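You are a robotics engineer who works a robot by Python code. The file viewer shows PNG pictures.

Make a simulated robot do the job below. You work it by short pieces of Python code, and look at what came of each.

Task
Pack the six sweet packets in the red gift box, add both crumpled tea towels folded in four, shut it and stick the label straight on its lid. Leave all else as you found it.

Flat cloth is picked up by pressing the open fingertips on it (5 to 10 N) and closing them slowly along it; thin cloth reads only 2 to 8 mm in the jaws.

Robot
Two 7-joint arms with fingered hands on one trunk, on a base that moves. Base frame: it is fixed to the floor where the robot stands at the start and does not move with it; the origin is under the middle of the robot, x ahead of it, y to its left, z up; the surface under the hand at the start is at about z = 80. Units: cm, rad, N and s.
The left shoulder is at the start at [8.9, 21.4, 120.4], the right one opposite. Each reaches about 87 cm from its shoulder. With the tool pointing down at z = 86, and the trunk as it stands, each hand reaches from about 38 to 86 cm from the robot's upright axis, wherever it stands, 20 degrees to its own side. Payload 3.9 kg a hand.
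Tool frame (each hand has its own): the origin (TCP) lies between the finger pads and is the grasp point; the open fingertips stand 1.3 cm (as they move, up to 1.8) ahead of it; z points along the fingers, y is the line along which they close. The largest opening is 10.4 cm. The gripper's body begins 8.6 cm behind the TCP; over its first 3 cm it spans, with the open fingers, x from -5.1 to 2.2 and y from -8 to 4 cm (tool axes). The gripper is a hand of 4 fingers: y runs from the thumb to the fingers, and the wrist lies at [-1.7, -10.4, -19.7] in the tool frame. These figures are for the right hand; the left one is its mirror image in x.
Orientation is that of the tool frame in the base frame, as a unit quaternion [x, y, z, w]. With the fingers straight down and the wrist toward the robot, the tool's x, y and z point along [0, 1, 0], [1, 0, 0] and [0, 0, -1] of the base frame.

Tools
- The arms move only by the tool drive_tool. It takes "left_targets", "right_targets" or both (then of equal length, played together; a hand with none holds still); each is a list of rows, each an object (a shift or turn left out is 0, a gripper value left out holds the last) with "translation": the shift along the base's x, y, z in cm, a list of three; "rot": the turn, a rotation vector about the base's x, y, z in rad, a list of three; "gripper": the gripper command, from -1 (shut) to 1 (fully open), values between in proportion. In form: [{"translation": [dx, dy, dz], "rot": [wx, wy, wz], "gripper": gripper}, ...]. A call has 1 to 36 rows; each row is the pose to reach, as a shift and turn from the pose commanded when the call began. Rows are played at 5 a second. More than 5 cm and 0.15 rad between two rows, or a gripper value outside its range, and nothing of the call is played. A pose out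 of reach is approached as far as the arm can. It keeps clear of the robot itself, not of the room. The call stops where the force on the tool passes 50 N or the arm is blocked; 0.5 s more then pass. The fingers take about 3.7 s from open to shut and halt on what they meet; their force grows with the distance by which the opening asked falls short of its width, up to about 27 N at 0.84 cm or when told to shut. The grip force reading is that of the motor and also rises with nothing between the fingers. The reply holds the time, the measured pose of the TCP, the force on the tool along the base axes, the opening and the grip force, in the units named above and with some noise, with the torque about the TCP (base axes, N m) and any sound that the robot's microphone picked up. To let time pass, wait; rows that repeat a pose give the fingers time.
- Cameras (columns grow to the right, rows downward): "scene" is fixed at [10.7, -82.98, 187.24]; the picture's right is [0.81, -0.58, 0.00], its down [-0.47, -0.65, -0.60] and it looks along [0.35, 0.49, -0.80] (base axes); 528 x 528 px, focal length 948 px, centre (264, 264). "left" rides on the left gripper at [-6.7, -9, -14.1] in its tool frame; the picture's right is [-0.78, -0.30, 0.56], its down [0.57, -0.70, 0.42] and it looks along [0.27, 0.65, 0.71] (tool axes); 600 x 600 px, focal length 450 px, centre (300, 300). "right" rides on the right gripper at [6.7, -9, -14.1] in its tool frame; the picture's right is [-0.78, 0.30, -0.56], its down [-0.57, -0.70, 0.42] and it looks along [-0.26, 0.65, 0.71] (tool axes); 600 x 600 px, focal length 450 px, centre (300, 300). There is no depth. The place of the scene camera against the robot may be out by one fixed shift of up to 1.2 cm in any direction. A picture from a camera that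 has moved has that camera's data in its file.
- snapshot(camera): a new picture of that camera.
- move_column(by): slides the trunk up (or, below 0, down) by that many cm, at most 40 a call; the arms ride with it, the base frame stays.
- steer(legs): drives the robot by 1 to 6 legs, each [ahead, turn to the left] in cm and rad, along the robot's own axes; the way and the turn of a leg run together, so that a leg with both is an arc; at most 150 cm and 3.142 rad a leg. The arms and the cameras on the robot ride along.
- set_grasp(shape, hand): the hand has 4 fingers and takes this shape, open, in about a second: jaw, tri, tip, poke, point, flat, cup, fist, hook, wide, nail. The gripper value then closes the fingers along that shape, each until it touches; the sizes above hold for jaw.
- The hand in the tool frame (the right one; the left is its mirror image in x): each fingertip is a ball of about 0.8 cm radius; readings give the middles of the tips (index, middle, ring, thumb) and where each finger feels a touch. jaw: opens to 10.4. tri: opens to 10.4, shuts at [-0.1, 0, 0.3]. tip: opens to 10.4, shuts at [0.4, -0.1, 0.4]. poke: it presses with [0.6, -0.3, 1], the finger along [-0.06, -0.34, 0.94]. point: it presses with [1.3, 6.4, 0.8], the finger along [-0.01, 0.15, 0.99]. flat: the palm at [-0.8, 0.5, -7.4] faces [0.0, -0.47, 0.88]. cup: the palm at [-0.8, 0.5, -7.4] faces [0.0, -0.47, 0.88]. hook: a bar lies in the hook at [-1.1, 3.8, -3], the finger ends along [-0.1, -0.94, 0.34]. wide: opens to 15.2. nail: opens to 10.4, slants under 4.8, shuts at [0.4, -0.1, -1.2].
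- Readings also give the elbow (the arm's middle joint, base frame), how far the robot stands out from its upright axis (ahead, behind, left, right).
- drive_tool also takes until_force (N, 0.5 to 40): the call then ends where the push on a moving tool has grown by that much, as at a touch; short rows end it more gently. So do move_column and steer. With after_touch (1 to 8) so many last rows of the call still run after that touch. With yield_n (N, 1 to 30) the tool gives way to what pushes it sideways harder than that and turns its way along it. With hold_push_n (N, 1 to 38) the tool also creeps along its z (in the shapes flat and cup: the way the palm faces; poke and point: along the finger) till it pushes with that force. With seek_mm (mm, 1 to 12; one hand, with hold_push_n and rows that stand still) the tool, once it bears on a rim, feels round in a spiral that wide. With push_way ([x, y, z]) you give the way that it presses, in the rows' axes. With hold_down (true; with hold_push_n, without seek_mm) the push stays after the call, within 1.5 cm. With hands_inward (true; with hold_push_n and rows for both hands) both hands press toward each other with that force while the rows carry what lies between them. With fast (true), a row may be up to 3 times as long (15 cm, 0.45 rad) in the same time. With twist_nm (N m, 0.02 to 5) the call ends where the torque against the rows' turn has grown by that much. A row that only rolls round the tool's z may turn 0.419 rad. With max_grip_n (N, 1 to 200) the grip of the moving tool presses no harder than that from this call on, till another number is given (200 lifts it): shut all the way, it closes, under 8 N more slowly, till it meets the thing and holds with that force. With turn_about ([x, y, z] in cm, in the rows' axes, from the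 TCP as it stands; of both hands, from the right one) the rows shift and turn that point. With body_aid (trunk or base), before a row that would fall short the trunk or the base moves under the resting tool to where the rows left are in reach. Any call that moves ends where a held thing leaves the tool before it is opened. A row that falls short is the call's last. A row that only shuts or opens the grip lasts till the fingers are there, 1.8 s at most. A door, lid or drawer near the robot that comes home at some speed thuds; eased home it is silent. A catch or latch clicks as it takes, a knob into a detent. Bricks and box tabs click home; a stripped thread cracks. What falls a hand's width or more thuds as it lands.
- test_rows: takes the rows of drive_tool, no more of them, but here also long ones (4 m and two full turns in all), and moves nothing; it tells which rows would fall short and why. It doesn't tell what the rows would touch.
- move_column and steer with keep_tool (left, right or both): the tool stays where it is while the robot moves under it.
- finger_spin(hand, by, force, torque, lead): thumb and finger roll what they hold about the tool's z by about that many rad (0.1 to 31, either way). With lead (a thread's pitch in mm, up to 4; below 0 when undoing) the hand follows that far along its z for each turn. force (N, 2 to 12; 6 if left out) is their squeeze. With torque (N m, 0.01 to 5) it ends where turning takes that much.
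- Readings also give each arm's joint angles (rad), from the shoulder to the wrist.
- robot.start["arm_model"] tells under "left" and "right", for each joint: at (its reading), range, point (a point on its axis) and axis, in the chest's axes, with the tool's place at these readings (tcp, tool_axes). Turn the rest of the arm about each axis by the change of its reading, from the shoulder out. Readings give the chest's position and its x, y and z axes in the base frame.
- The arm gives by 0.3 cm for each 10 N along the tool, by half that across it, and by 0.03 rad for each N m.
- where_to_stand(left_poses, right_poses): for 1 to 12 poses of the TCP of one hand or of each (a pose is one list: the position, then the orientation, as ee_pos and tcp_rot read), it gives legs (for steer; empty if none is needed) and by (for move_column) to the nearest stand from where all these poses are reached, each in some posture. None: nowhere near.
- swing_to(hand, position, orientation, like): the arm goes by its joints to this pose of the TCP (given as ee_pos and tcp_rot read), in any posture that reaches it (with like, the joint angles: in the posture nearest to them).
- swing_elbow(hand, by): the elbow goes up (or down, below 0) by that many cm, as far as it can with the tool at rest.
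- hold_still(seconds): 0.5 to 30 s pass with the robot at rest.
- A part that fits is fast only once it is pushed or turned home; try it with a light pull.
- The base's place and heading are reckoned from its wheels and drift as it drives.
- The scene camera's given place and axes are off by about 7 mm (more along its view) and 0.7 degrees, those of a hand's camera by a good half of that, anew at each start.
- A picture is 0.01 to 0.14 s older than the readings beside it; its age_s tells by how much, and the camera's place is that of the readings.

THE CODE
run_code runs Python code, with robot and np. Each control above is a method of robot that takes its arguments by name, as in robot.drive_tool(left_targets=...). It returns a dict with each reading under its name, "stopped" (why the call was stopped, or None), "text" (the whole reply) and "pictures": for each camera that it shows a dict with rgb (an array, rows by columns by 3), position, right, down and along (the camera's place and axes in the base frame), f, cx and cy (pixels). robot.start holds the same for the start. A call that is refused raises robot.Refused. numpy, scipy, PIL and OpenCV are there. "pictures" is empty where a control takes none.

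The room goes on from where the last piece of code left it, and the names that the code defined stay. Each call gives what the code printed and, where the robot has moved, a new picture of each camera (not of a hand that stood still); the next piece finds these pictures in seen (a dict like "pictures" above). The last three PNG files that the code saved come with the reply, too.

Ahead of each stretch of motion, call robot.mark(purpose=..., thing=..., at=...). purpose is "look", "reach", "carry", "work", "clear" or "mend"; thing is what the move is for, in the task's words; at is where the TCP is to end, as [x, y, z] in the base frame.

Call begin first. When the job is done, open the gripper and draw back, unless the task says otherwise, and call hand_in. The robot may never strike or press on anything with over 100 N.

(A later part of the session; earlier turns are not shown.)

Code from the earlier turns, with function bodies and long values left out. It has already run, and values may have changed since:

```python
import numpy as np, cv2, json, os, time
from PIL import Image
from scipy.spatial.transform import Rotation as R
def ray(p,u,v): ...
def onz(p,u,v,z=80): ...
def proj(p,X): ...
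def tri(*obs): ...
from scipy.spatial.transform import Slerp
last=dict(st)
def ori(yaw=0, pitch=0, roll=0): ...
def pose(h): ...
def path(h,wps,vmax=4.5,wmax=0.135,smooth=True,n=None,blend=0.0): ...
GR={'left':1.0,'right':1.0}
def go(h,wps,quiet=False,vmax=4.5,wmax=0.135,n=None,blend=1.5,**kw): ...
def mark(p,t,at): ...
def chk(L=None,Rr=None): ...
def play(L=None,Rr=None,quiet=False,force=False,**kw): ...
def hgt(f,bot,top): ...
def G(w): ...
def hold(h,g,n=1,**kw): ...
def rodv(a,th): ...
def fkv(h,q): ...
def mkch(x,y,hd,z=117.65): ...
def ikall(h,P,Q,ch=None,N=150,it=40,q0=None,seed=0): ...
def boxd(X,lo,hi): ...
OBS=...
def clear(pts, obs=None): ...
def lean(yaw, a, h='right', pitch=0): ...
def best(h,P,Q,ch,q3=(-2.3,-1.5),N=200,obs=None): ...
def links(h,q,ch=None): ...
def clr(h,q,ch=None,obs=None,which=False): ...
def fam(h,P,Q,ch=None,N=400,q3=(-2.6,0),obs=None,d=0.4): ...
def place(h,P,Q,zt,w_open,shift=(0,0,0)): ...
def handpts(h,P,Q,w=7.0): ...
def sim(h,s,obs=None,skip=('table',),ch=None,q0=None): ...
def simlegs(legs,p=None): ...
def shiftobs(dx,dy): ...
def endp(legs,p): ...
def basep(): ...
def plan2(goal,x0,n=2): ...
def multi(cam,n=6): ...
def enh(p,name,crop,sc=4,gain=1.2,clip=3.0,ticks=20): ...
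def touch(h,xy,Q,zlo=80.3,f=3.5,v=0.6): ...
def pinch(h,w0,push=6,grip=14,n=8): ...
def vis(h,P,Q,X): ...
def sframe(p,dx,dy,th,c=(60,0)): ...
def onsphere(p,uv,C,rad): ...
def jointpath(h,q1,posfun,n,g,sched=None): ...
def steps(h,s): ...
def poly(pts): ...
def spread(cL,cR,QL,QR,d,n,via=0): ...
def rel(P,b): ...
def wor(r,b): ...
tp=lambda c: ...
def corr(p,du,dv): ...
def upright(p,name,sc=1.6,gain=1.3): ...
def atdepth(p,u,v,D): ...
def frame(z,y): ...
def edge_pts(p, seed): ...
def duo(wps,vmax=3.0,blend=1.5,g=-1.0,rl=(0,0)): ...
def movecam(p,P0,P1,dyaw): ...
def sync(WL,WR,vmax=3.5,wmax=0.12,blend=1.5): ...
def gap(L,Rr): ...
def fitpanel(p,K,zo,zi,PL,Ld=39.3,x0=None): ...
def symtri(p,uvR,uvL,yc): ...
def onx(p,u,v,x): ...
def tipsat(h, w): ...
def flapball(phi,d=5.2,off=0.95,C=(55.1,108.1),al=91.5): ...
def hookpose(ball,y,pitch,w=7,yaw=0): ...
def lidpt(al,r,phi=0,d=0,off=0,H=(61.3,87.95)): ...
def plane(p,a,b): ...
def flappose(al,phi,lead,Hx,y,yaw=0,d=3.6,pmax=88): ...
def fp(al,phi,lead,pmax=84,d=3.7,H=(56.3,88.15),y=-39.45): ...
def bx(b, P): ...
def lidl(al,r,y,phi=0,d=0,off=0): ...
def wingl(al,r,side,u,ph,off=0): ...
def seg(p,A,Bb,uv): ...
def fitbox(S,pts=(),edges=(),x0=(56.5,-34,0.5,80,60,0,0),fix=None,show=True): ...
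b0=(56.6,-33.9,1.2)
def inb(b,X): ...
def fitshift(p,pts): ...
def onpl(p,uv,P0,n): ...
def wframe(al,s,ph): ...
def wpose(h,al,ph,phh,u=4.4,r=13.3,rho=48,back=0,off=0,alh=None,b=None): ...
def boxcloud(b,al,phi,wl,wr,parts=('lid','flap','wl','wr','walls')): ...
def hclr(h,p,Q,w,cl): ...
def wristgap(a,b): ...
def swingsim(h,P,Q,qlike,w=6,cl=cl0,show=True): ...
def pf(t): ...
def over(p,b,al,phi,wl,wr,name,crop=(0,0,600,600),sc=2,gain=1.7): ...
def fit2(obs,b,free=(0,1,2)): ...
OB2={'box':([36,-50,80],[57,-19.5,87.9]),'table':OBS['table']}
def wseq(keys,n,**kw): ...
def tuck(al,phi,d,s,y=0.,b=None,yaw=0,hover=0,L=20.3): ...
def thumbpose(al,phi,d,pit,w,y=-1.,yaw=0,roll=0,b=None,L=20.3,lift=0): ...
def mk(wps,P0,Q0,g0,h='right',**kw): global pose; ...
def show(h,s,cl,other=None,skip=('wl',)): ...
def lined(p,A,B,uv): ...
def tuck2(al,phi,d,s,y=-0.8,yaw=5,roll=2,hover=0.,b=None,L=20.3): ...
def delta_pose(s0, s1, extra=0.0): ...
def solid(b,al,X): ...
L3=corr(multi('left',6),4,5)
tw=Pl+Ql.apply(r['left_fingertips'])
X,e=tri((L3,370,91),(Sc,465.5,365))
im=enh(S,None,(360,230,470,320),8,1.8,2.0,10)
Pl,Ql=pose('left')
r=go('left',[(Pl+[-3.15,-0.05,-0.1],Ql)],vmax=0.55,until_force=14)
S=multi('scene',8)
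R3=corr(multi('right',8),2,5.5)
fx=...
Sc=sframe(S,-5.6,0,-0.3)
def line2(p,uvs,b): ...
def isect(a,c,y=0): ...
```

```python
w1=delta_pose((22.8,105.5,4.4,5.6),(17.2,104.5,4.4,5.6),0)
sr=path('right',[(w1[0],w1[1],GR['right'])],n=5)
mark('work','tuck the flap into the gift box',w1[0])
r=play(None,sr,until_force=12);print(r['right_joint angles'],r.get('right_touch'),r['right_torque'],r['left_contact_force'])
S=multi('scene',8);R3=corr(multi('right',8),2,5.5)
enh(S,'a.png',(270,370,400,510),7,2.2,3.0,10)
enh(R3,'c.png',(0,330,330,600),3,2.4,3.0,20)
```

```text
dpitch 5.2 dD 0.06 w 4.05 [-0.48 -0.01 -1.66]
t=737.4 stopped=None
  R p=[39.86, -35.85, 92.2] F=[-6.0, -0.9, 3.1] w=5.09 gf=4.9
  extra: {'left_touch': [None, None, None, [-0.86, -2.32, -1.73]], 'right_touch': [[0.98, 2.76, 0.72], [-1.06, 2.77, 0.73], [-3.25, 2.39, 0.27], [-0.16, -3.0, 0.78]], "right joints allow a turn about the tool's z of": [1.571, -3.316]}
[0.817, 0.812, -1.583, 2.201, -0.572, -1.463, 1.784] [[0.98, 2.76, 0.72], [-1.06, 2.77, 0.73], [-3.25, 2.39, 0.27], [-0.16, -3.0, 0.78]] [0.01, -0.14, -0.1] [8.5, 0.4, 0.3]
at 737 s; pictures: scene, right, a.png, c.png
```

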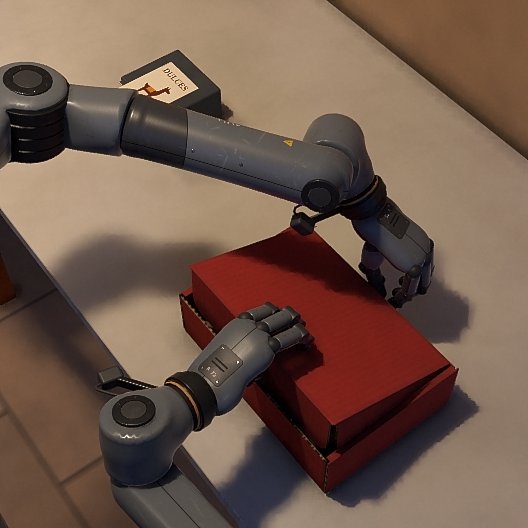

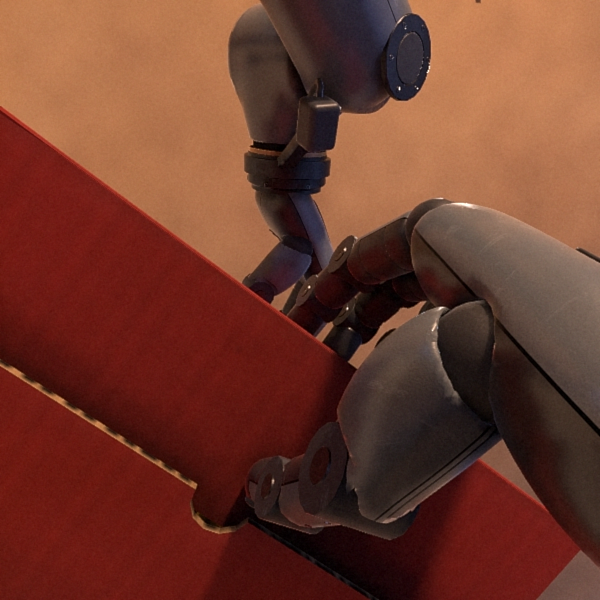

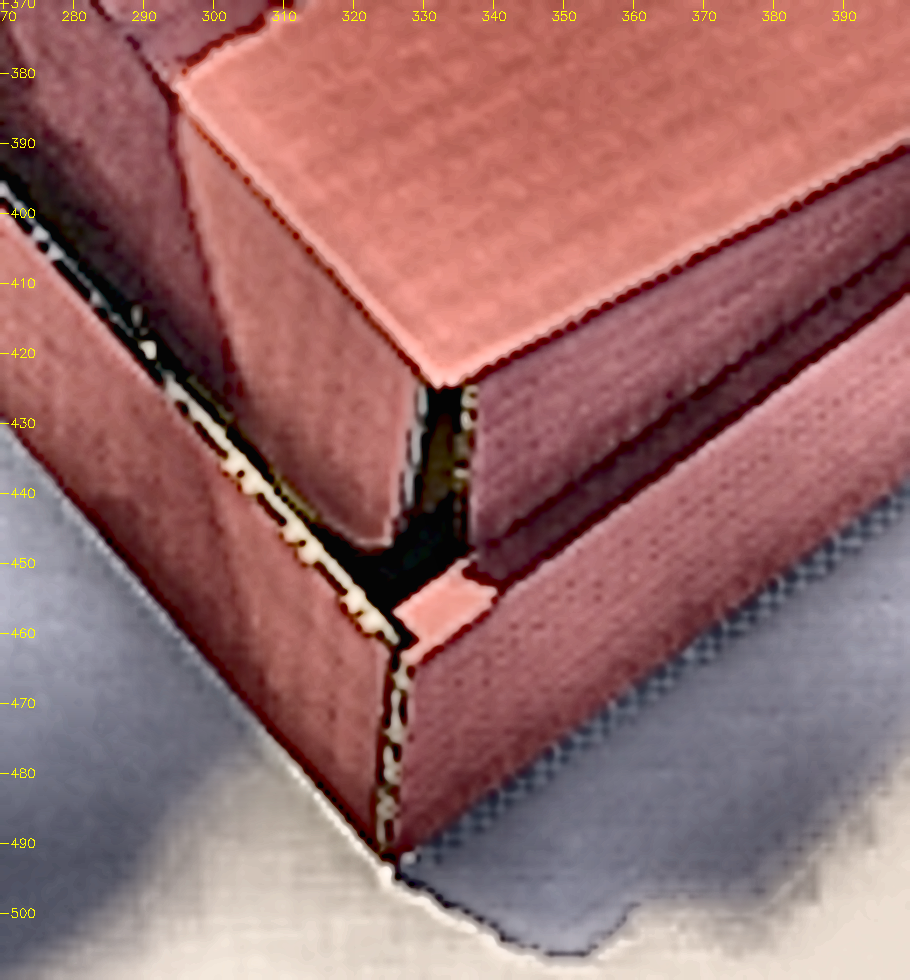

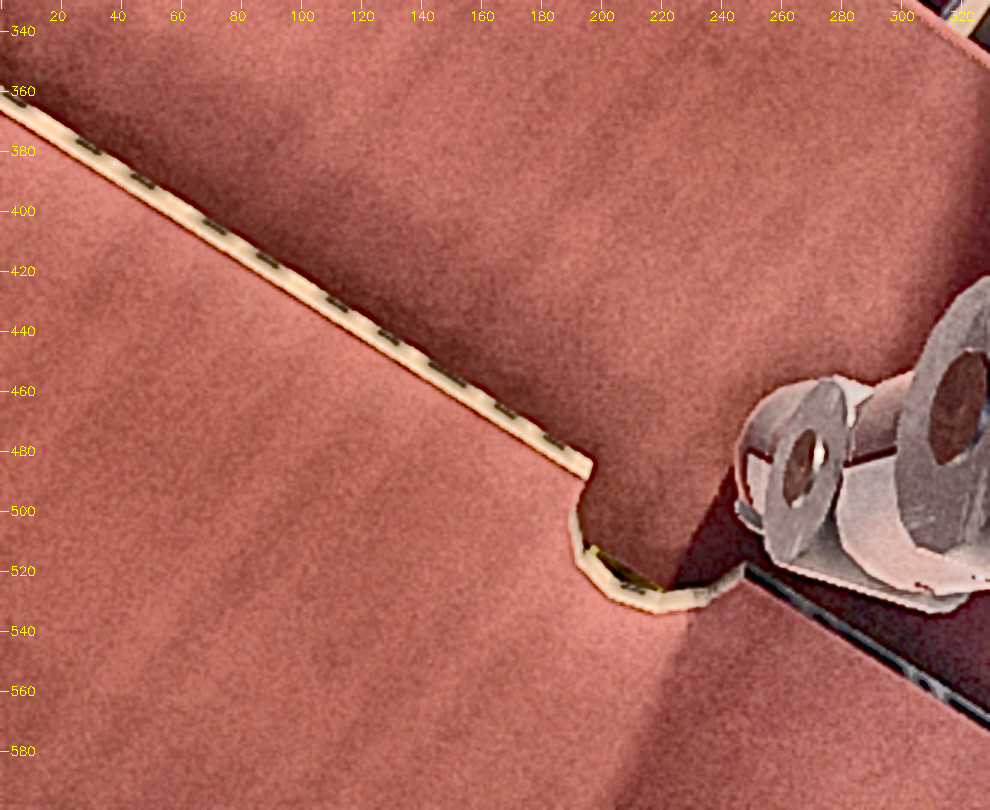

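```python
fx=fitbox(S,dict(BR=(459,369),FL=(180.5,292.5),FR=(327.5,463),FRb=(325.5,492),CL=(191,265),CR=(333,425)),[(288,414),(308,439)],(57.7,-34,1,17,104,86,86))
Sc=sframe(S,-5.6,0,-0.3)
lab=np.array([onz(Sc,*uv,86.7) for uv in [(109,92),(135.3,121),(199,88),(170,60.7)]]);print(lab.round(2))
print('near w',np.linalg.norm(lab[0]-lab[1]),'len',np.linalg.norm(lab[1]-lab[2]),'yaw',np.degrees(np.arctan2(*(lab[2]-lab[1]+lab[3]-lab[0])[1::-1])))
print('plate',onz(Sc,153,118,86.4).round(2),onz(Sc,119,83,86.4).round(2),'body',onz(Sc,162,119,86.6).round(2),onz(Sc,166,152,80).round(2))
def labori(yaw,dl,psi): return R.from_euler('z',yaw,degrees=True)*ori(0,90-dl,0)*R.from_euler('y',psi,degrees=True)
for psi in (-20,20): print(psi,labori(0,33,psi).apply([0,0,1]).round(2))
Pl,Ql=pose('left')
def cont(h,s,q=None,every=1,obs=None):
    q=np.array(last[h+'_joint angles']) if q is None else q
    for i,(p,Q,g) in enumerate(s):
        qq,m,pts=ikall(h,p,Q,q0=q,it=40)
        if len(qq): q=qq[0]
        if i%every==0 or i==len(s)-1 or not len(qq): print('  ',p.round(1),len(qq),q.round(2),pts[0,3].round(0) if len(qq) else '',clr(h,q,obs=obs or {'t':OBS['table'],'h':OBS['holder']}).round(1))
    return q
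for psi in (0,-15):
    Qp=labori(1,33,psi);slp=Slerp([0,1],R.concatenate([Ql,Qp]))
    wp=[(Pl+[1.2,0.3,1],Ql,G(0.3)),(Pl+[0.5,3,8],slp(0.05),G(0.5)),(np.array([49,-5,99.]),slp(0.65),G(2.5)),(np.array([44,14,91.]),Qp,G(3.5))]
    sl=path('left',wp,vmax=4,wmax=0.14,blend=1.5);print(psi,len(sl));q=cont('left',sl,every=2)
    s2=mk([(np.array([50,15,87.]),Qp),(np.array([44,15,93.]),Qp),(np.array([42,-35,95.]),Qp),(np.array([42,-35,90.3]),Qp)],*sl[-1][:2],0,h='left');cont('left',s2,q,every=3)
```

```text
Hx,Hy,yaw,alpha,phi,wl,wr [ 57.6 -34.3   1.4  18.  103.9  86.   86. ] res [ 0.1  0.3  1.4  1.6 -0.  -0.9  0.1  0.5  0.1  1.  -1.4 -1.7  0.6 -0.6]
[[48.95 19.13 86.7 ]
 [48.95 11.37 86.7 ]
 [60.63 11.78 86.7 ]
 [60.38 19.69 86.7 ]]
near w 7.7520135441499445 len 11.686828937913349 yaw 2.3944155998302237
plate [51.57 10.64 86.4 ] [51.36 20.28 86.4 ] body [52.46  9.48 86.6 ] [52.24  9.03 80.  ]
-20 [ 0.79 -0.34 -0.51]
20 [ 0.79  0.34 -0.51]
0 17
   [ 60.2 -35.5  88.7] 1 [ 1.28  0.63 -1.26  1.21  1.69 -0.84 -0.35] [ 29.  -6. 114.] [19.7]
   [ 59.3 -31.7  94.1] 1 [ 1.29  0.85 -1.24  1.48  1.65 -0.8  -0.2 ] [ 27.  -0. 117.] [24.7]
   [ 57.  -25.5  96.2] 1 [ 1.19  1.18 -1.27  1.84  1.37 -0.56  0.12] [ 21.   8. 119.] [25.6]
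   [ 54.2 -18.5  97.1] 1 [ 0.95  1.45 -1.19  2.06  0.89 -0.35  0.54] [ 14.  13. 119.] [24.8]
   [ 51.5 -11.5  98.1] 1 [ 0.32  1.57 -0.69  2.11  0.22 -0.2   1.09] [  6.  15. 117.] [20.9]
   [49.  -4.6 98.1] 1 [-0.29  1.33 -0.12  2.08 -0.15 -0.14  1.24] [ -2.  15. 111.] [17.4]
   [47.1  2.3 95.9] 1 [-0.45  0.99  0.06  2.   -0.29 -0.01  1.14] [ -8.  11. 103.] [12.6]
   [45.3  9.1 93.1] 1 [-0.45  0.67  0.18  1.86 -0.34  0.16  1.01] [-10.   5.  97.] [7.4]
   [44. 14. 91.] 1 [-0.42  0.51  0.27  1.74 -0.32  0.29  0.92] [-10.   2.  94.] [4.1]
   [46.  14.3 89.7] 1 [-0.34  0.51  0.25  1.65 -0.32  0.31  0.89] [-8.  2. 94.] [2.6]
   [44.1 15.  92.9] 1 [-0.43  0.56  0.29  1.75 -0.31  0.27  0.96] [-10.   3.  95.] [5.8]
   [43.5  1.9 93.5] 1 [-0.48  0.32  0.12  2.06 -0.49  0.06  0.86] [-12.  -4.  93.] [6.9]
   [ 42.9 -11.3  94.1] 1 [-0.53 -0.   -0.17  2.18 -0.74 -0.05  0.69] [-13. -14.  91.] [8.2]
   [ 42.4 -24.5  94.6] 0 [-0.62 -0.31 -0.38  2.15 -0.95  0.    0.54]  [9.4]
   [ 42.2 -28.9  94.8] 0 [-0.62 -0.31 -0.38  2.15 -0.95  0.    0.54]  [9.4]
   [ 42.1 -33.3  94.9] 0 [-0.62 -0.31 -0.38  2.15 -0.95  0.    0.54]  [9.4]
   [ 42.  -35.   92.3] 0 [-0.62 -0.31 -0.38  2.15 -0.95  0.    0.54]  [9.4]
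   [ 42.  -35.   90.3] 0 [-0.62 -0.31 -0.38  2.15 -0.95  0.    0.54]  [9.4]
-15 17
   [ 60.2 -35.5  88.7] 1 [ 1.28  0.63 -1.26  1.21  1.69 -0.84 -0.35] [ 29.  -6. 114.] [19.7]
   [ 59.3 -31.7  94.1] 1 [ 1.28  0.85 -1.23  1.46  1.68 -0.81 -0.23] [ 27.  -0. 117.] [24.6]
   [ 57.  -25.5  96.2] 1 [ 1.17  1.17 -1.22  1.8   1.52 -0.57 -0.02] [ 21.   8. 118.] [25.4]
   [ 54.2 -18.5  97.1] 1 [ 0.99  1.46 -1.19  2.03  1.28 -0.3   0.22] [ 14.  13. 120.] [24.6]
   [ 51.5 -11.5  98.1] 1 [ 0.37  1.6  -0.72  2.1   0.72 -0.06  0.69] [  6.  15. 118.] [21.3]
   [49.  -4.6 98.1] 1 [-0.29  1.41 -0.11  2.07  0.49  0.03  0.75] [ -2.  16. 113.] [18.5]
   [47.1  2.3 95.9] 1 [-0.47  1.21  0.03  1.99  0.45  0.18  0.68] [ -6.  14. 108.] [14.1]
   [45.3  9.1 93.1] 1 [-0.52  1.06  0.05  1.84  0.46  0.37  0.62] [ -9.  12. 105.] [9.1]
   [44. 14. 91.] 1 [-0.5   0.99  0.05  1.69  0.5   0.51  0.61] [ -9.  11. 103.] [5.6]
   [46.  14.3 89.7] 1 [-0.4   0.99 -0.03  1.6   0.5   0.53  0.6 ] [ -7.  11. 103.] [4.1]
   [44.1 15.  92.9] 1 [-0.53  1.04  0.08  1.71  0.53  0.51  0.63] [ -9.  12. 105.] [7.4]
   [43.5  1.9 93.5] 1 [-0.55  0.71  0.07  2.09  0.43  0.17  0.4 ] [-13.   5.  98.] [9.4]
   [ 42.9 -11.3  94.1] 1 [-0.51  0.31 -0.14  2.28  0.2  -0.08  0.18] [-13.  -5.  93.] [11.4]
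   [ 42.4 -24.5  94.6] 1 [-0.55 -0.1  -0.46  2.28 -0.09 -0.15 -0.04] [-13. -18.  92.] [11.9]
   [ 42.  -35.   92.3] 1 [-0.67 -0.38 -0.68  2.07 -0.26 -0.   -0.2 ] [-14. -26.  95.] [9.7]
   [ 42.  -35.   90.3] 1 [-0.66 -0.37 -0.64  2.02 -0.24  0.05 -0.19] [-14. -26.  95.] [7.7]
at 737 s; pictures: none, as the robot has not moved
```

```python
for psi,mid in [(0,ori(-35,50,0)),(-12,ori(-40,50,0)),(-12,ori(-30,60,0)),(-20,ori(-40,55,0))]:
    Qp=labori(1,35,psi)
    wp=[(Pl+[1.2,0.3,1],Ql,G(0.3)),(Pl+[0.5,3,8],ori(-60,4,-3),G(0.5)),(np.array([53,-14,99.]),mid,G(2.5)),(np.array([44.5,15.5,92.]),Qp,G(3.5))]
    sl=path('left',wp,vmax=4.2,wmax=0.14,blend=1.5);print(psi,len(sl));q=cont('left',sl,every=4)
    s2=mk([(np.array([50.5,15,87.]),Qp)],*sl[-1][:2],0,h='left');q=cont('left',s2[-1:],q)
    s3=mk([(np.array([46,15,94.]),Qp),(np.array([43,-35,96.]),Qp),(np.array([43,-35,90.3]),Qp)],*s2[-1][:2],0,h='left');q=cont('left',s3,q,every=6)
```

```text
0 18
   [ 60.2 -35.5  88.8] 1 [ 1.28  0.63 -1.26  1.22  1.7  -0.84 -0.35] [ 29.  -6. 114.] [19.7]
   [ 57.6 -26.8  96.4] 1 [ 1.11  1.16 -1.19  1.81  1.5  -0.45 -0.03] [ 21.   8. 117.] [24.3]
   [ 53.6 -15.5  98.4] 1 [ 0.15  1.2  -0.47  2.02  0.61 -0.01  0.49] [  6.  13. 107.] [17.4]
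   [49.3 -1.2 96. ] 1 [-0.34  0.96 -0.03  2.03  0.48  0.06  0.41] [ -6.  11. 102.] [13.1]
   [45.  13.8 92.4] 1 [-0.49  0.76  0.19  1.89  0.46  0.15  0.34] [-11.   7.  99.] [9.]
   [44.5 15.5 92. ] 1 [-0.49  0.74  0.21  1.86  0.46  0.16  0.33] [-11.   7.  99.] [8.6]
   [50.5 15.  87. ] 1 [-0.25  0.71  0.06  1.61  0.46  0.21  0.26] [-4.  6. 96.] [4.]
   [49.2 15.  89. ] 1 [-0.31  0.72  0.11  1.69  0.46  0.17  0.28] [-6.  6. 97.] [5.8]
   [44.8 -4.6 94.8] 1 [-0.43  0.12 -0.02  2.27  0.04 -0.24  0.09] [-11. -10.  91.] [12.8]
   [ 43.8 -21.7  95.5] 0 [-0.53 -0.28 -0.35  2.28 -0.3  -0.23 -0.08]  [13.9]
   [ 43.5 -26.   95.6] 0 [-0.53 -0.28 -0.35  2.28 -0.3  -0.23 -0.08]  [13.9]
   [ 43.3 -30.2  95.8] 0 [-0.53 -0.28 -0.35  2.28 -0.3  -0.23 -0.08]  [13.9]
   [ 43.  -34.5  96. ] 0 [-0.53 -0.28 -0.35  2.28 -0.3  -0.23 -0.08]  [13.9]
   [ 43.  -35.   92.2] 0 [-0.53 -0.28 -0.35  2.28 -0.3  -0.23 -0.08]  [13.9]
   [ 43.  -35.   90.3] 0 [-0.53 -0.28 -0.35  2.28 -0.3  -0.23 -0.08]  [13.9]
-12 17
   [ 60.2 -35.4  88.9] 1 [ 1.28  0.64 -1.26  1.22  1.7  -0.84 -0.34] [ 29.  -6. 114.] [19.8]
   [ 57.3 -25.9  96.6] 1 [ 1.07  1.19 -1.16  1.83  1.58 -0.42 -0.12] [ 20.   9. 117.] [24.1]
   [ 52.9 -13.4  98.3] 1 [ 0.57  1.58 -1.01  2.07  1.42  0.39 -0.04] [  8.  15. 118.] [17.]
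   [48.4  1.9 95.2] 1 [ 0.33  1.8  -1.06  2.05  1.56  0.77 -0.02] [  3.  15. 123.] [14.2]
   [44.5 15.5 92. ] 1 [ 0.21  1.82 -1.15  1.86  1.63  1.01  0.09] [  2.  15. 123.] [10.1]
   [50.5 15.  87. ] 1 [ 0.29  1.53 -1.12  1.59  1.55  0.89  0.1 ] [  5.  15. 115.] [5.1]
   [49.2 15.  89. ] 1 [ 0.26  1.62 -1.11  1.68  1.59  0.9   0.08] [  4.  16. 117.] [7.1]
   [44.8 -4.6 94.8] 1 [ 0.31  1.79 -1.01  2.37  2.15  0.98 -0.6 ] [  4.  15. 122.] [12.9]
   [ 43.3 -30.2  95.8] 1 [ 0.53  1.03 -1.06  2.44  2.47  1.27 -1.48] [ 14.   9. 105.] [14.]
   [ 43.  -35.   90.3] 1 [ 0.52  0.8  -1.19  2.25  2.29  1.29 -1.47] [ 15.   4. 100.] [8.5]
-12 19
   [ 60.2 -35.5  88.9] 1 [ 1.28  0.63 -1.26  1.22  1.7  -0.84 -0.34] [ 29.  -6. 114.] [19.8]
   [ 57.9 -27.6  96.2] 1 [ 1.12  1.15 -1.21  1.81  1.43 -0.42  0.02] [ 21.   7. 117.] [24.]
   [ 54.5 -18.2  98.1] 1 [ 0.18  1.06 -0.48  1.99  0.43 -0.07  0.54] [  7.  11. 103.] [16.2]
   [50.5 -5.5 97. ] 1 [-0.25  0.88 -0.12  1.98  0.36  0.17  0.49] [-4.  9. 99.] [11.2]
   [46.1  9.9 93.3] 1 [-0.47  0.96  0.07  1.81  0.45  0.36  0.58] [ -9.  11. 103.] [8.2]
   [44.5 15.5 92. ] 1 [-0.51  0.99  0.1   1.71  0.48  0.42  0.62] [ -9.  11. 104.] [7.3]
   [50.5 15.  87. ] 1 [-0.21  0.96 -0.13  1.45  0.5   0.47  0.56] [ -3.  10. 101.] [2.4]
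   [49.2 15.  89. ] 1 [-0.29  0.98 -0.06  1.54  0.5   0.44  0.57] [ -4.  11. 102.] [4.4]
   [44.8 -4.6 94.8] 1 [-0.46  0.45 -0.    2.22  0.24 -0.1   0.32] [-11.  -1.  94.] [11.7]
   [ 43.3 -30.2  95.8] 1 [-0.6  -0.35 -0.62  2.18 -0.4  -0.18 -0.03] [-13. -25.  94.] [14.]
   [ 43.  -34.5  96. ] 0 [-0.6  -0.35 -0.62  2.18 -0.4  -0.18 -0.03]  [14.]
   [ 43.  -35.   92.2] 0 [-0.6  -0.35 -0.62  2.18 -0.4  -0.18 -0.03]  [14.]
   [ 43.  -35.   90.3] 0 [-0.6  -0.35 -0.62  2.18 -0.4  -0.18 -0.03]  [14.]
-20 18
   [ 60.2 -35.5  88.9] 1 [ 1.28  0.63 -1.26  1.22  1.7  -0.84 -0.35] [ 29.  -6. 114.] [19.8]
   [ 57.6 -26.8  96.4] 1 [ 1.09  1.16 -1.16  1.8   1.6  -0.44 -0.14] [ 21.   8. 116.] [24.]
   [ 53.7 -15.9  98.4] 1 [ 0.67  1.53 -1.09  2.05  1.41  0.36 -0.04] [ 10.  14. 118.] [17.6]
   [49.4 -1.5 96. ] 1 [ 0.44  1.74 -1.16  2.01  1.41  0.79  0.09] [  5.  15. 121.] [13.9]
   [45.  13.8 92.4] 1 [ 0.3   1.78 -1.25  1.78  1.44  1.05  0.3 ] [  3.  16. 121.] [9.3]
   [44.5 15.5 92. ] 1 [ 0.29  1.77 -1.26  1.74  1.45  1.07  0.33] [  3.  16. 121.] [8.9]
   [50.5 15.  87. ] 1 [ 0.37  1.49 -1.24  1.45  1.36  0.97  0.37] [  6.  15. 114.] [3.5]
   [49.2 15.  89. ] 1 [ 0.35  1.58 -1.23  1.55  1.4   0.97  0.35] [  5.  15. 116.] [5.6]
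   [44.8 -4.6 94.8] 1 [ 0.38  1.8  -1.13  2.32  1.95  0.94 -0.35] [  4.  15. 123.] [12.3]
   [ 43.3 -30.2  95.8] 1 [ 0.59  1.13 -1.12  2.44  2.44  1.15 -1.27] [ 14.  10. 108.] [13.4]
   [ 43.  -35.   90.3] 1 [ 0.56  0.89 -1.23  2.26  2.28  1.19 -1.29] [ 15.   6. 102.] [7.9]
at 737 s; pictures: none, as the robot has not moved
```

```python
print(r['right_fingertips'])
Pm_,Qm_=np.array(r['right_ee_pos']),R.from_quat(r['right_tcp_rot']);ft=np.array(r['right_fingertips'])
F0=Pm_+Qm_.apply(ft[:2].mean(0));T0=Pm_+Qm_.apply(ft[3]);print(F0.round(2),T0.round(2))
Bn=(57.6-0.4,-34.3-0.8,1.3,88.0);print(inb(Bn,F0)+[0,0,.15],inb(Bn,T0)+[0,0,.15])
def presspose(al,pit,w,rr_=14.6,yaw=3.5,roll=1.5):
    F=F0+R.from_euler('z',1.3,degrees=True).apply(lidl(al,rr_,0,0,0,0.92)-lidl(18,14.6,0,0,0,0.92));Q=ori(1+yaw,pit,roll)
    return F-Q.apply([-0.05,w/2+0.8,0.42]),Q,G(w)
keys=[presspose(17.8,37,6.0),presspose(17.5,33,7.0),presspose(17,30,7.6),presspose(13,29,7.6),presspose(9,28,7.6)]
for P,Q,g in keys+[presspose(0,27,7.6)]:
    w=(g+1)*5.2;print(P.round(2),(inb(Bn,P+Q.apply([0,-w/2-0.8,0.25]))+[0,0,.15]).round(2))
Qp=labori(1,35,-9)
wp=[(Pl+[1.3,0.2,0.6],Ql,G(0.3)),(Pl+[0.6,3,8],ori(-60,4,-3),G(0.5)),(np.array([53,-14,99.]),ori(-44,50,0),G(2.5)),(np.array([44,15,92.]),Qp,G(3.5))]
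sl=path('left',wp,vmax=4.2,wmax=0.14,blend=1.0);q=cont('left',sl,every=3)
print([round(float((solid((58.2,-35.1,1.4,88.3),18,X)-rad).min()),1) for X,rad in [handpts('left',p,Q,(g+1)*5.2) for p,Q,g in sl]])
sr=path('right',keys[:3],n=4,smooth=False);sr+=mk(keys[3:],*keys[2],n=len(sl)-4)
print(len(sl),len(sr),gap(sl,sr).min(),chk(sl,sr)[0]);cont('right',sr+[presspose(0,27,7.6)],every=6,obs=OB2)
```

```text
[[1.04, 3.2, 0.38], [-1.06, 3.38, 0.46], [-3.25, 2.99, -0.05], [-0.11, -3.49, 0.19]]
[ 42.63 -35.51  93.99] [ 37.34 -36.27  89.82]
[-14.57  -0.08   5.99] [-19.88  -0.72   1.82]
[ 39.33 -35.73  91.99] [-20.76  -0.38   1.5 ]
[ 38.76 -35.78  91.88] [-21.92  -0.44   1.33]
[ 38.36 -35.8   91.81] [-22.71  -0.49   1.3 ]
[ 38.   -35.81  90.92] [-23.11  -0.49   0.47]
[ 37.71 -35.82  90.01] [-23.44  -0.49  -0.37]
[ 37.35 -35.83  87.81] [-23.84  -0.5   -2.5 ]
   [ 60.3 -35.5  88.7] 1 [ 1.28  0.63 -1.26  1.21  1.7  -0.84 -0.35] [ 29.  -6. 114.] [19.6]
   [ 58.5 -29.1  95.9] 1 [ 1.18  1.03 -1.17  1.65  1.67 -0.63 -0.21] [ 24.   5. 117.] [24.9]
   [ 55.2 -19.9  97.8] 1 [ 0.72  1.37 -0.85  1.95  1.96 -0.21 -0.56] [ 13.  13. 115.] [21.3]
   [51.7 -9.9 98. ] 1 [-0.05  1.17 -0.03  1.97  2.35 -0.31 -1.17] [  2.  13. 106.] [15.7]
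   [48.1  1.7 95.2] 1 [-0.37  0.99  0.28  1.96  2.39 -0.32 -1.29] [ -6.  12. 103.] [14.3]
   [44.5 13.3 92.4] 1 [-0.48  0.8   0.47  1.85  2.39 -0.36 -1.37] [-10.   8. 100.] [10.8]
   [44. 15. 92.] 1 [-0.48  0.78  0.49  1.83  2.4  -0.36 -1.38] [-10.   8. 100.] [10.3]
[0.6, 3.0, 5.1, 5.7, 5.8, 5.8, 6.3, 7.8, 9.9, 12.4, 14.9, 18.1, 21.5, 25.0, 27.7, 30.0, 31.1]
17 17 7.26366183113978 True
   [ 39.5 -35.8  92. ] 1 [ 0.81  0.79 -1.57  2.21 -0.53 -1.5   1.77] [ 19. -74. 104.] [12.1]
   [ 38.2 -35.8  91.4] 1 [ 0.81  0.79 -1.52  2.28 -0.36 -1.52  1.71] [ 19. -74. 104.] [13.2]
   [ 37.9 -35.8  90.5] 1 [ 0.8   0.79 -1.53  2.27 -0.36 -1.52  1.72] [ 18. -74. 104.] [12.8]
   [ 37.4 -35.8  87.8] 1 [ 0.77  0.78 -1.56  2.22 -0.38 -1.49  1.74] [ 18. -74. 103.] [11.3]
at 737 s; pictures: scene
```

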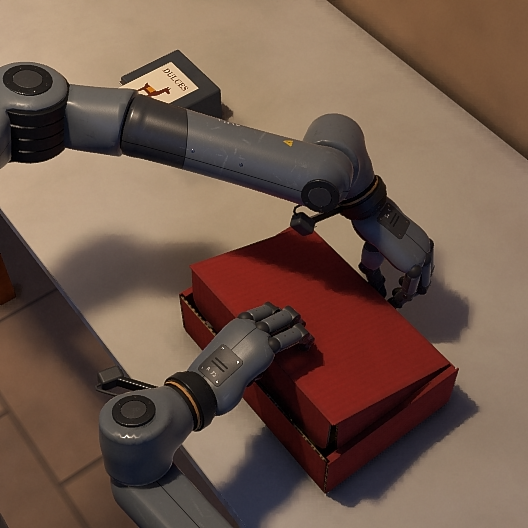

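```python
Ppre=np.array([44,15,92.])
q1=ikall('left',Ppre,Qp,q0=np.array([0.2,1.7,-1.0,1.86,1.65,0.9,0.0]),it=40)[0][0];print(q1.round(2))
pp=path('left',[(Pl+[1.3,0.2,0.6],Ql),(Pl+[0.8,3,8],Ql),(np.array([53,-14,99.]),Ql),(Ppre,Ql)],blend=1.0,n=17)
PP=np.array([Pl]+[x[0] for x in pp]);pf=lambda t:np.array([np.interp(t*17,np.arange(18),PP[:,k]) for k in range(3)])
def sched(t):
    a=np.clip((t-0.1)/0.9,0,1);return [t,t,t,t,a,a,a]
sl,qs=jointpath('left',q1,pf,17,0,sched)
sl=[(p,Q,float(np.interp(i,[0,3,16],[G(0.3),G(0.3),G(3.5)]))) for i,(p,Q,g) in enumerate(sl)]
print([round(float((sl[i+1][1]*sl[i][1].inv()).magnitude()),2) for i in range(16)],(sl[0][1]*Ql.inv()).magnitude(),(sl[-1][1]*Qp.inv()).magnitude())
q=cont('left',sl,every=2)
print([round(float((solid((58.2,-35.1,1.4,88.3),18,X)-rad).min()),1) for X,rad in [handpts('left',p,Q,(g+1)*5.2) for p,Q,g in sl]])
```

```text
[ 0.1   1.84 -1.03  1.92  1.72  1.01 -0.01]
[0.08, 0.12, 0.11, 0.1, 0.09, 0.09, 0.09, 0.08, 0.08, 0.08, 0.08, 0.08, 0.08, 0.09, 0.09, 0.11] 0.054012557917089074 8.483828652056296e-10
   [ 60.3 -35.6  88.5] 1 [ 1.26  0.65 -1.25  1.23  1.69 -0.79 -0.33] [ 28.  -5. 114.] [19.1]
   [ 59.7 -32.1  94.4] 1 [ 1.19  0.91 -1.17  1.54  1.69 -0.64 -0.3 ] [ 25.   2. 115.] [23.3]
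   [ 57.4 -25.7  96.6] 1 [ 1.03  1.19 -1.1   1.81  1.68 -0.42 -0.26] [ 20.   9. 116.] [23.6]
   [ 54.7 -18.6  98.1] 1 [ 0.87  1.46 -1.04  2.01  1.69 -0.18 -0.22] [ 13.  13. 118.] [22.6]
   [ 52.3 -11.5  98.3] 1 [ 0.71  1.68 -1.02  2.12  1.69  0.07 -0.17] [  8.  15. 122.] [19.7]
   [50.  -4.4 96.7] 1 [ 0.58  1.83 -1.07  2.15  1.7   0.3  -0.13] [  4.  15. 124.] [17.8]
   [47.8  2.7 95. ] 1 [ 0.48  1.91 -1.14  2.13  1.7   0.54 -0.09] [  3.  15. 126.] [17.3]
   [45.6  9.8 93.2] 1 [ 0.4   1.92 -1.23  2.04  1.7   0.77 -0.05] [  2.  15. 126.] [14.2]
   [44. 15. 92.] 1 [ 0.33  1.85 -1.29  1.93  1.72  1.03 -0.01] [  3.  15. 123.] [10.3]
[0.6, 2.6, 4.7, 5.8, 6.0, 6.1, 7.2, 9.1, 10.9, 13.2, 15.9, 19.0, 22.2, 25.5, 28.3, 30.4, 31.1]
at 737 s; pictures: none, as the robot has not moved
```

```python
SL=[(Pl+[0.1,0,0],Ql,G(0.3)),(Pl+[0.3,0,0],Ql,G(0.3))]+sl
sr=path('right',keys[:3],n=4,smooth=False);sr+=mk(keys[3:],*keys[2],n=len(SL)-4)
mark('work','press the lid of the gift box shut',presspose(0,27,7.6)[0])
r=play(SL,sr);print(r['left_joint angles'],r.get('right_touch'),r['right_fingertips'])
```

```text
t=741.8 stopped=None
  L p=[43.71, 14.88, 91.89] F=[0.9, -1.0, 0.0] w=3.49 gf=0.0
  R p=[37.83, -35.86, 89.94] F=[-0.3, 0.0, 2.5] w=7.46 gf=0.1
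  extra: {'right_touch': [[1.14, 4.06, 0.87], [-1.1, 4.38, 1.13], None, None], "left joints allow a turn about the tool's z of": [4.712, -1.047], "right joints allow a turn about the tool's z of": [1.222, -3.316]}
[0.457, 1.855, -1.426, 1.937, 1.717, 1.038, -0.007] [[1.14, 4.06, 0.87], [-1.1, 4.38, 1.13], None, None] [[1.15, 4.53, 0.42], [-1.07, 4.67, 0.43], [-3.4, 4.6, -0.03], [0.1, -4.65, 0.19]]
at 742 s; pictures: scene, right, left
```

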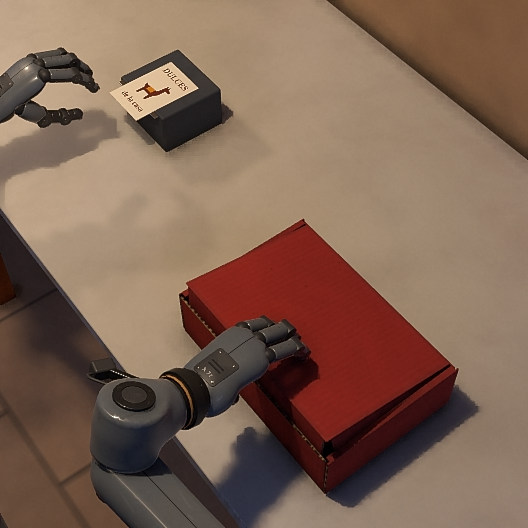

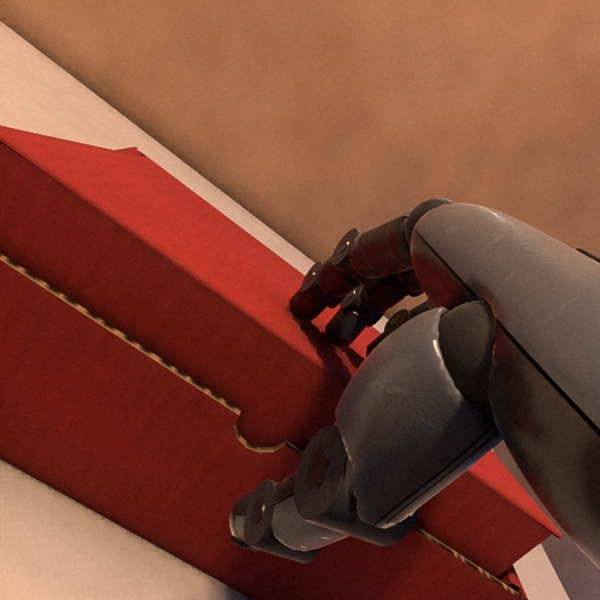

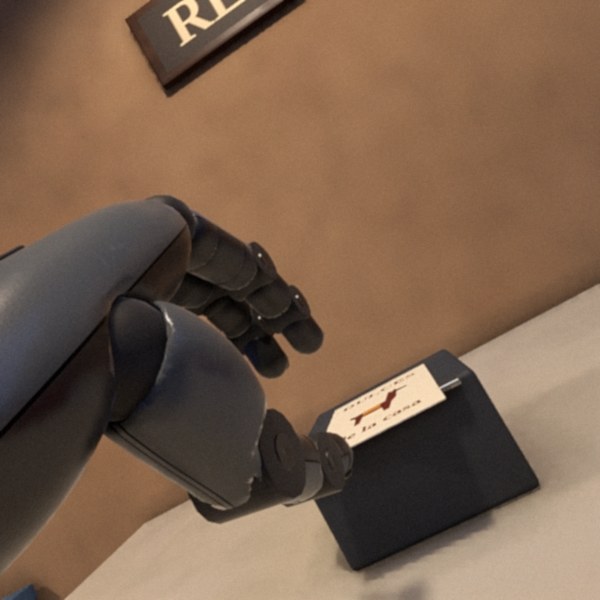

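```python
sr=path('right',[presspose(0,27,7.6),presspose(-3.5,26.5,7.6)],vmax=0.45)
r=play(None,sr,until_force=12);print(r.get('right_touch'),r['right_fingertips'],[l for l in r['text'].split('\n') if 'sound' in l or 'click' in l])
Pm_,Qm_=np.array(r['right_ee_pos']),R.from_quat(r['right_tcp_rot']);print((Pm_+Qm_.apply(np.array(r['right_fingertips']))).round(2))
S=multi('scene',8);enh(S,'a.png',(165,205,475,505),3,1.8,3.0,20)
```

```text
t=743.8 stopped=stopped in row 7 (right hand): the force on the tool changed by as much as was asked; the commanded pose now lies on the row's line, as far along as the tool got
  R p=[37.48, -35.83, 88.72] F=[0.6, -0.3, 5.7] w=7.46 gf=0.0
  extra: {'right_touch': [[1.03, 4.09, 0.91], [-1.28, 4.76, 1.26], None, None], "right joints allow a turn about the tool's z of": [1.222, -3.316], 'stopped in row 7 (right hand)': "the force on the tool changed by as much as was asked; the commanded pose now lies on the row's line, as far along as the tool got"}
[[1.03, 4.09, 0.91], [-1.28, 4.76, 1.26], None, None] [[1.15, 4.53, 0.42], [-1.15, 4.67, 0.37], [-3.4, 4.6, -0.03], [0.1, -4.65, 0.19]] []
[[ 41.55 -34.35  90.53]
 [ 41.85 -36.64  90.59]
 [ 41.8  -38.91  90.85]
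 [ 33.48 -36.03  86.34]]
at 744 s; pictures: scene, right, a.png
```

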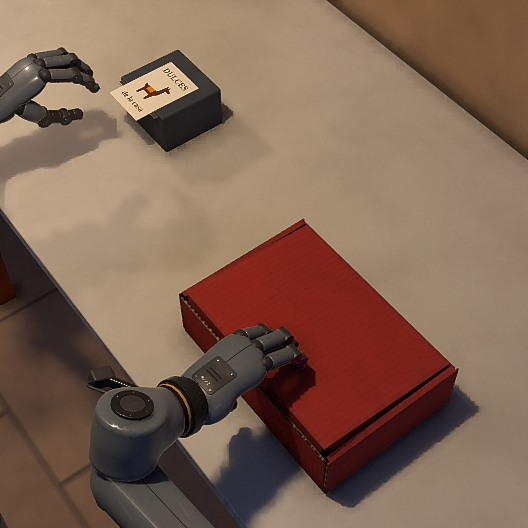

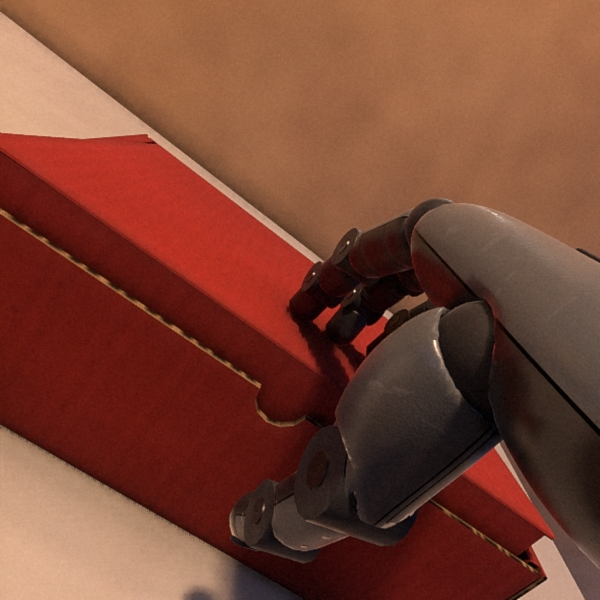

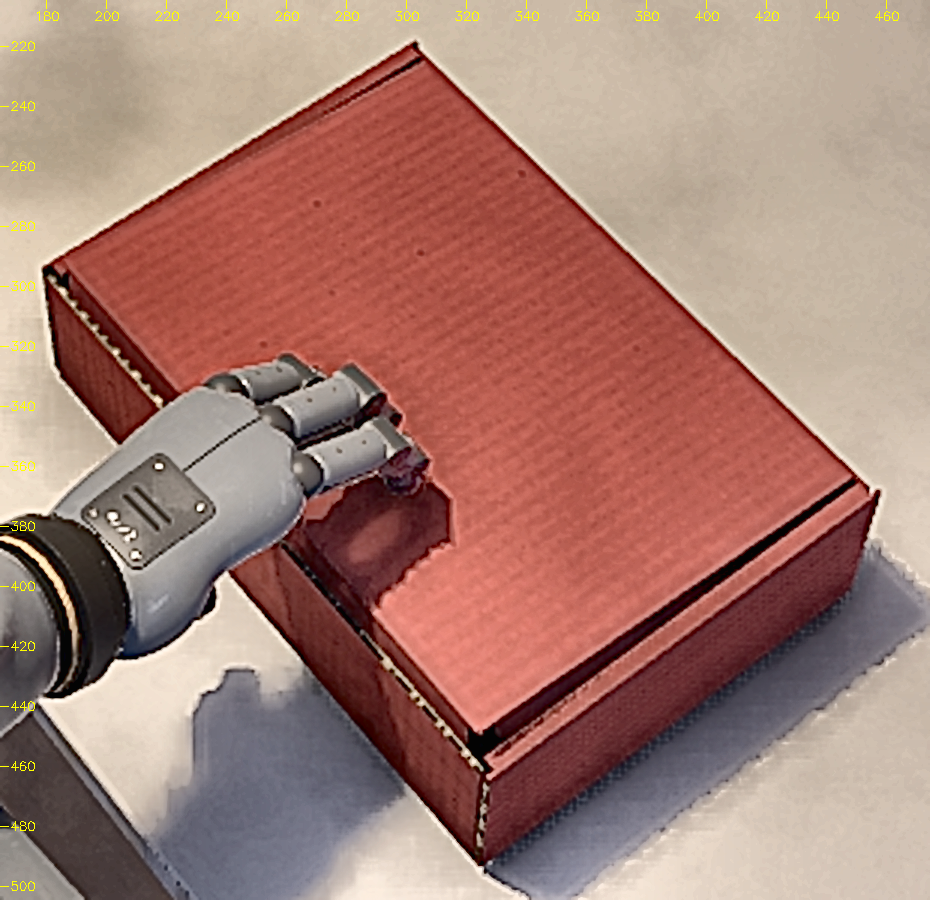

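```python
fx=fitbox(S,dict(BL=(303,219),BR=(457.5,368.5),FL=(179,293),FR=(326.5,463),FRb=(325,492),CL=(185,290),CR=(325,448)),[],(57.7,-34,1,5,95,86,86))
al=fx[3];print('flap tip z',20.3*np.sin(np.radians(al))-7.45)
for nm,uv in dict(green=(415.5,376.5),green2=(394,355),purple1=(244.5,293),purple2=(273.5,272.5),pink=(226.5,306),yelR=(410,391),yelR2=(408,395)).items():
    print(nm,[inb(b0,onz(Sc,*uv,z)).round(1) for z in (82,82.5,83,84)])
R3=corr(multi('right',8),2,5.5)
enh(R3,'a.png',(200,330,360,460),6,2.4,3.0,20)
enh(R3,'b.png',(470,480,600,600),6,2.4,3.0,20)
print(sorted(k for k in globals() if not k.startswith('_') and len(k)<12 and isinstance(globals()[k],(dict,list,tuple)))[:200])
```

```text
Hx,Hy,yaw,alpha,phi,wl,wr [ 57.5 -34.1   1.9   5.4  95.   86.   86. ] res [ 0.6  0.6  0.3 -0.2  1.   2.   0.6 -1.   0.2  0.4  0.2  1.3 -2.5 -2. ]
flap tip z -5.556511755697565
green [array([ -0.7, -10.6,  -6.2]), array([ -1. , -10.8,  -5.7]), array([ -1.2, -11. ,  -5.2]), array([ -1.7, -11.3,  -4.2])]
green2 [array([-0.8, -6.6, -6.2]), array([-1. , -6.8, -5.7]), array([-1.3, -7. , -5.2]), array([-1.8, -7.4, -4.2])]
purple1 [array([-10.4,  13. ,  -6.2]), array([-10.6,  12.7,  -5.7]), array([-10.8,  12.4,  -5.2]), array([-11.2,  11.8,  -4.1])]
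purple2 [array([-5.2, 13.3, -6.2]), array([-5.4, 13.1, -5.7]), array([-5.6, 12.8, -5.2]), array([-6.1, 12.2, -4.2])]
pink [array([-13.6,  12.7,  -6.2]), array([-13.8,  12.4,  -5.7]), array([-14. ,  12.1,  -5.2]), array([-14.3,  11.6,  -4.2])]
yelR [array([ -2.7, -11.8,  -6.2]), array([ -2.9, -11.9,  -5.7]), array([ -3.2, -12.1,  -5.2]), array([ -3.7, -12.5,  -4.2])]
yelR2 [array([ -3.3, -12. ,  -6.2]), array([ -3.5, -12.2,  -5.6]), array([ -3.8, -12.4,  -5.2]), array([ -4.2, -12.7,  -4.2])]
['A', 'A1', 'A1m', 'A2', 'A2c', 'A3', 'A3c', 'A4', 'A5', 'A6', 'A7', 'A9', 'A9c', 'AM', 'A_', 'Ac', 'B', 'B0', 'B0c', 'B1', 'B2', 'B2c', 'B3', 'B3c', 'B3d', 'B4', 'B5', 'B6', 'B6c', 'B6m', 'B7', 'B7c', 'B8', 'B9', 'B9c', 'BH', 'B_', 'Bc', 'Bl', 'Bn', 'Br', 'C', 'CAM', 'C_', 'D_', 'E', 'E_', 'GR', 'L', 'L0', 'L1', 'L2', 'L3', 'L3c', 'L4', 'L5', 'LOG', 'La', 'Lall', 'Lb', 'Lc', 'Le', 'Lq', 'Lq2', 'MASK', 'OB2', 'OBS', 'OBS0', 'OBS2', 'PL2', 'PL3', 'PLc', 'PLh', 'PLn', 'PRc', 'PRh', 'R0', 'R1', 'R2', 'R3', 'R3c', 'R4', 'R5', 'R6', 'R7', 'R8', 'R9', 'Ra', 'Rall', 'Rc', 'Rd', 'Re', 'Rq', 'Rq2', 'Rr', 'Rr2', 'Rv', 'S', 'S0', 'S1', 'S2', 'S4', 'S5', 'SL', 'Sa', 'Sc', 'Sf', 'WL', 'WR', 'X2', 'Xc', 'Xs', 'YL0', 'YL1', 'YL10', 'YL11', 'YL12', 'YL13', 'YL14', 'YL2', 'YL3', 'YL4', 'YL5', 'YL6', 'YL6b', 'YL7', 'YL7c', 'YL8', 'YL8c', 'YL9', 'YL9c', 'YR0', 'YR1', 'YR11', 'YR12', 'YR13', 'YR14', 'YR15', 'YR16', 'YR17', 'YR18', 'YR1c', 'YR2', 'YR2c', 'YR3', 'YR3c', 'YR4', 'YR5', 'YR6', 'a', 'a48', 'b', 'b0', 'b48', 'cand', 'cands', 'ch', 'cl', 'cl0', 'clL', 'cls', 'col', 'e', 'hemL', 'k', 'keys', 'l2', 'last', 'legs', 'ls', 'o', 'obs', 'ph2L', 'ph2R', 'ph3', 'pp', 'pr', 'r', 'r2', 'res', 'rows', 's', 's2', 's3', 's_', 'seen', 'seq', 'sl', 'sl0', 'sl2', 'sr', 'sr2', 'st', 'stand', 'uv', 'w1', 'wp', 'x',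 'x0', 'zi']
at 744 s; pictures: a.png, b.png
```

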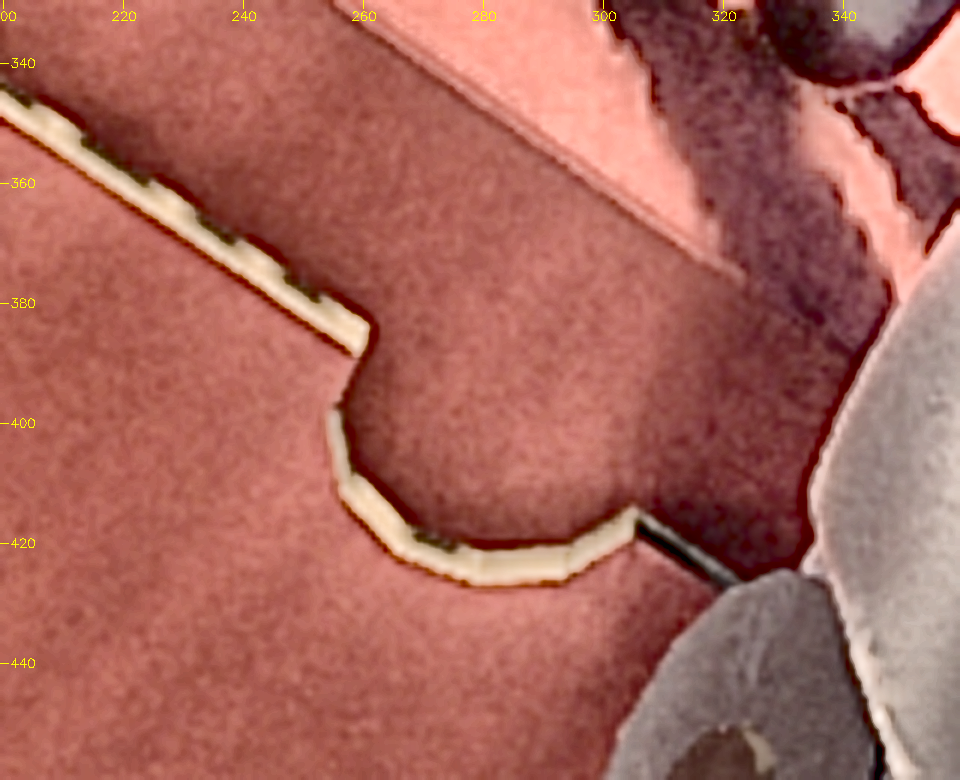

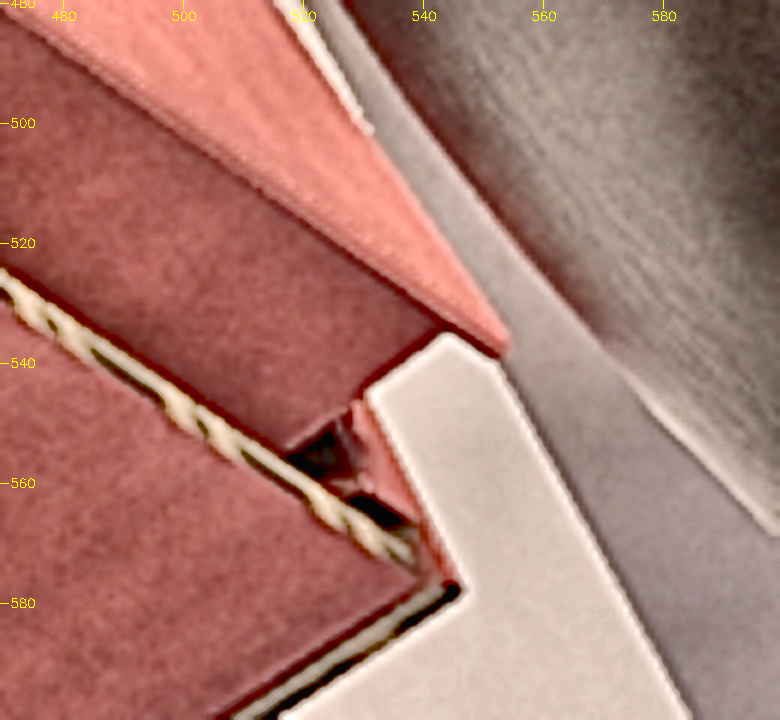

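```python
from scipy.signal import lsim
def resp(rows,model):
    t=np.arange(0,2,0.002);u=np.interp(t,0.2*np.arange(len(rows)+1),[0]+list(rows))
    _,y,_=lsim(model,u,t);return t,y,np.gradient(y,t)
for rows in ([4.9,9.8,11],[6,11],[7.5,11],[5,9.5]):
    out=[]
    for m in (([100],[1,20,100]),([1],[0.12,1]),([400],[1,40,400])):
        t,y,v=resp(rows,m);out.append(round(float(v[np.argmax(y>rows[-1]-3.5)])))
    print(rows,out)
Br=(57.5-0.3,-34.1-0.6,1.7,88.0)
for yaw,pit,rol in [(63,0,3),(52,0,6),(45,0,10),(55,8,5),(70,5,-8)]:
    Qh=ori(yaw+1.7,pit,rol);tips=Qh.apply([[0.7,0.8,0.35],[-1.1,0.85,0.4],[-3,0.85,0],[0,-0.9,0.25]]);j=tips[:,0].argmin()
    Ph=bx(Br,np.array([0.95,-0.5,-1.7]))-tips[j];X,rad=handpts('right',Ph,Qh,0.3);d=solid(Br,6,X)-rad
    o=[]
    for back in (0,6,7.5):
        qq,m,pts=ikall('right',Ph+[back,0,0],Qh,q0=np.array([[1.3,0.5,-1.2,1,1.7,-0.85,-0.4]]),it=60);o.append(qq[0].round(2) if len(qq) else None)
    print(yaw,pit,rol,j,Ph.round(1),d[[8,11,13,14,15]].round(1),d[:8].min().round(1),*o)
```

```text
[4.9, 9.8, 11] [18, 20, 24]
[6, 11] [21, 25, 26]
[7.5, 11] [21, 21, 23]
[5, 9.5] [20, 22, 23]
63 0 3 3 [ 58.6 -34.4  86.5] [ 1.4 -0.1  0.3 -0.   9.6] 4.8 [ 1.26  0.53 -1.24  1.16  1.67 -0.85 -0.4 ] None None
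52 0 6 3 [ 58.7 -34.5  86.5] [ 2.2  0.3  0.3 -0.   9.9] 4.8 [ 1.27  0.57 -1.31  1.24  1.59 -0.77 -0.11] [ 1.36  0.22 -1.15  0.53  1.76 -0.91 -0.54] None
45 0 10 3 [ 58.8 -34.5  86.5] [ 2.8  0.5  0.2 -0.  10.3] 4.7 [ 1.26  0.59 -1.32  1.25  1.57 -0.73  0.05] [ 1.34  0.26 -1.17  0.6   1.75 -0.87 -0.37] None
55 8 5 3 [ 58.7 -34.5  86.7] [ 2.1  0.1  0.  -0.   8.4] 4.3 [ 1.19  0.63 -1.25  1.32  1.6  -0.65 -0.22] [ 1.26  0.36 -1.12  0.79  1.77 -0.8  -0.58] [ 1.35  0.16 -0.99  0.37  1.81 -0.89 -0.82]
70 5 -8 0 [ 58.5 -36.2  86.7] [ 0.8 -0.3  0.1  0.   7.3] 4.3 [ 1.2   0.67 -1.27  1.38  1.57 -0.68 -0.49] [ 1.26  0.42 -1.15  0.9   1.72 -0.81 -0.81] [ 1.3   0.32 -1.1   0.68  1.77 -0.86 -0.94]
at 744 s; pictures: none, as the robot has not moved
```

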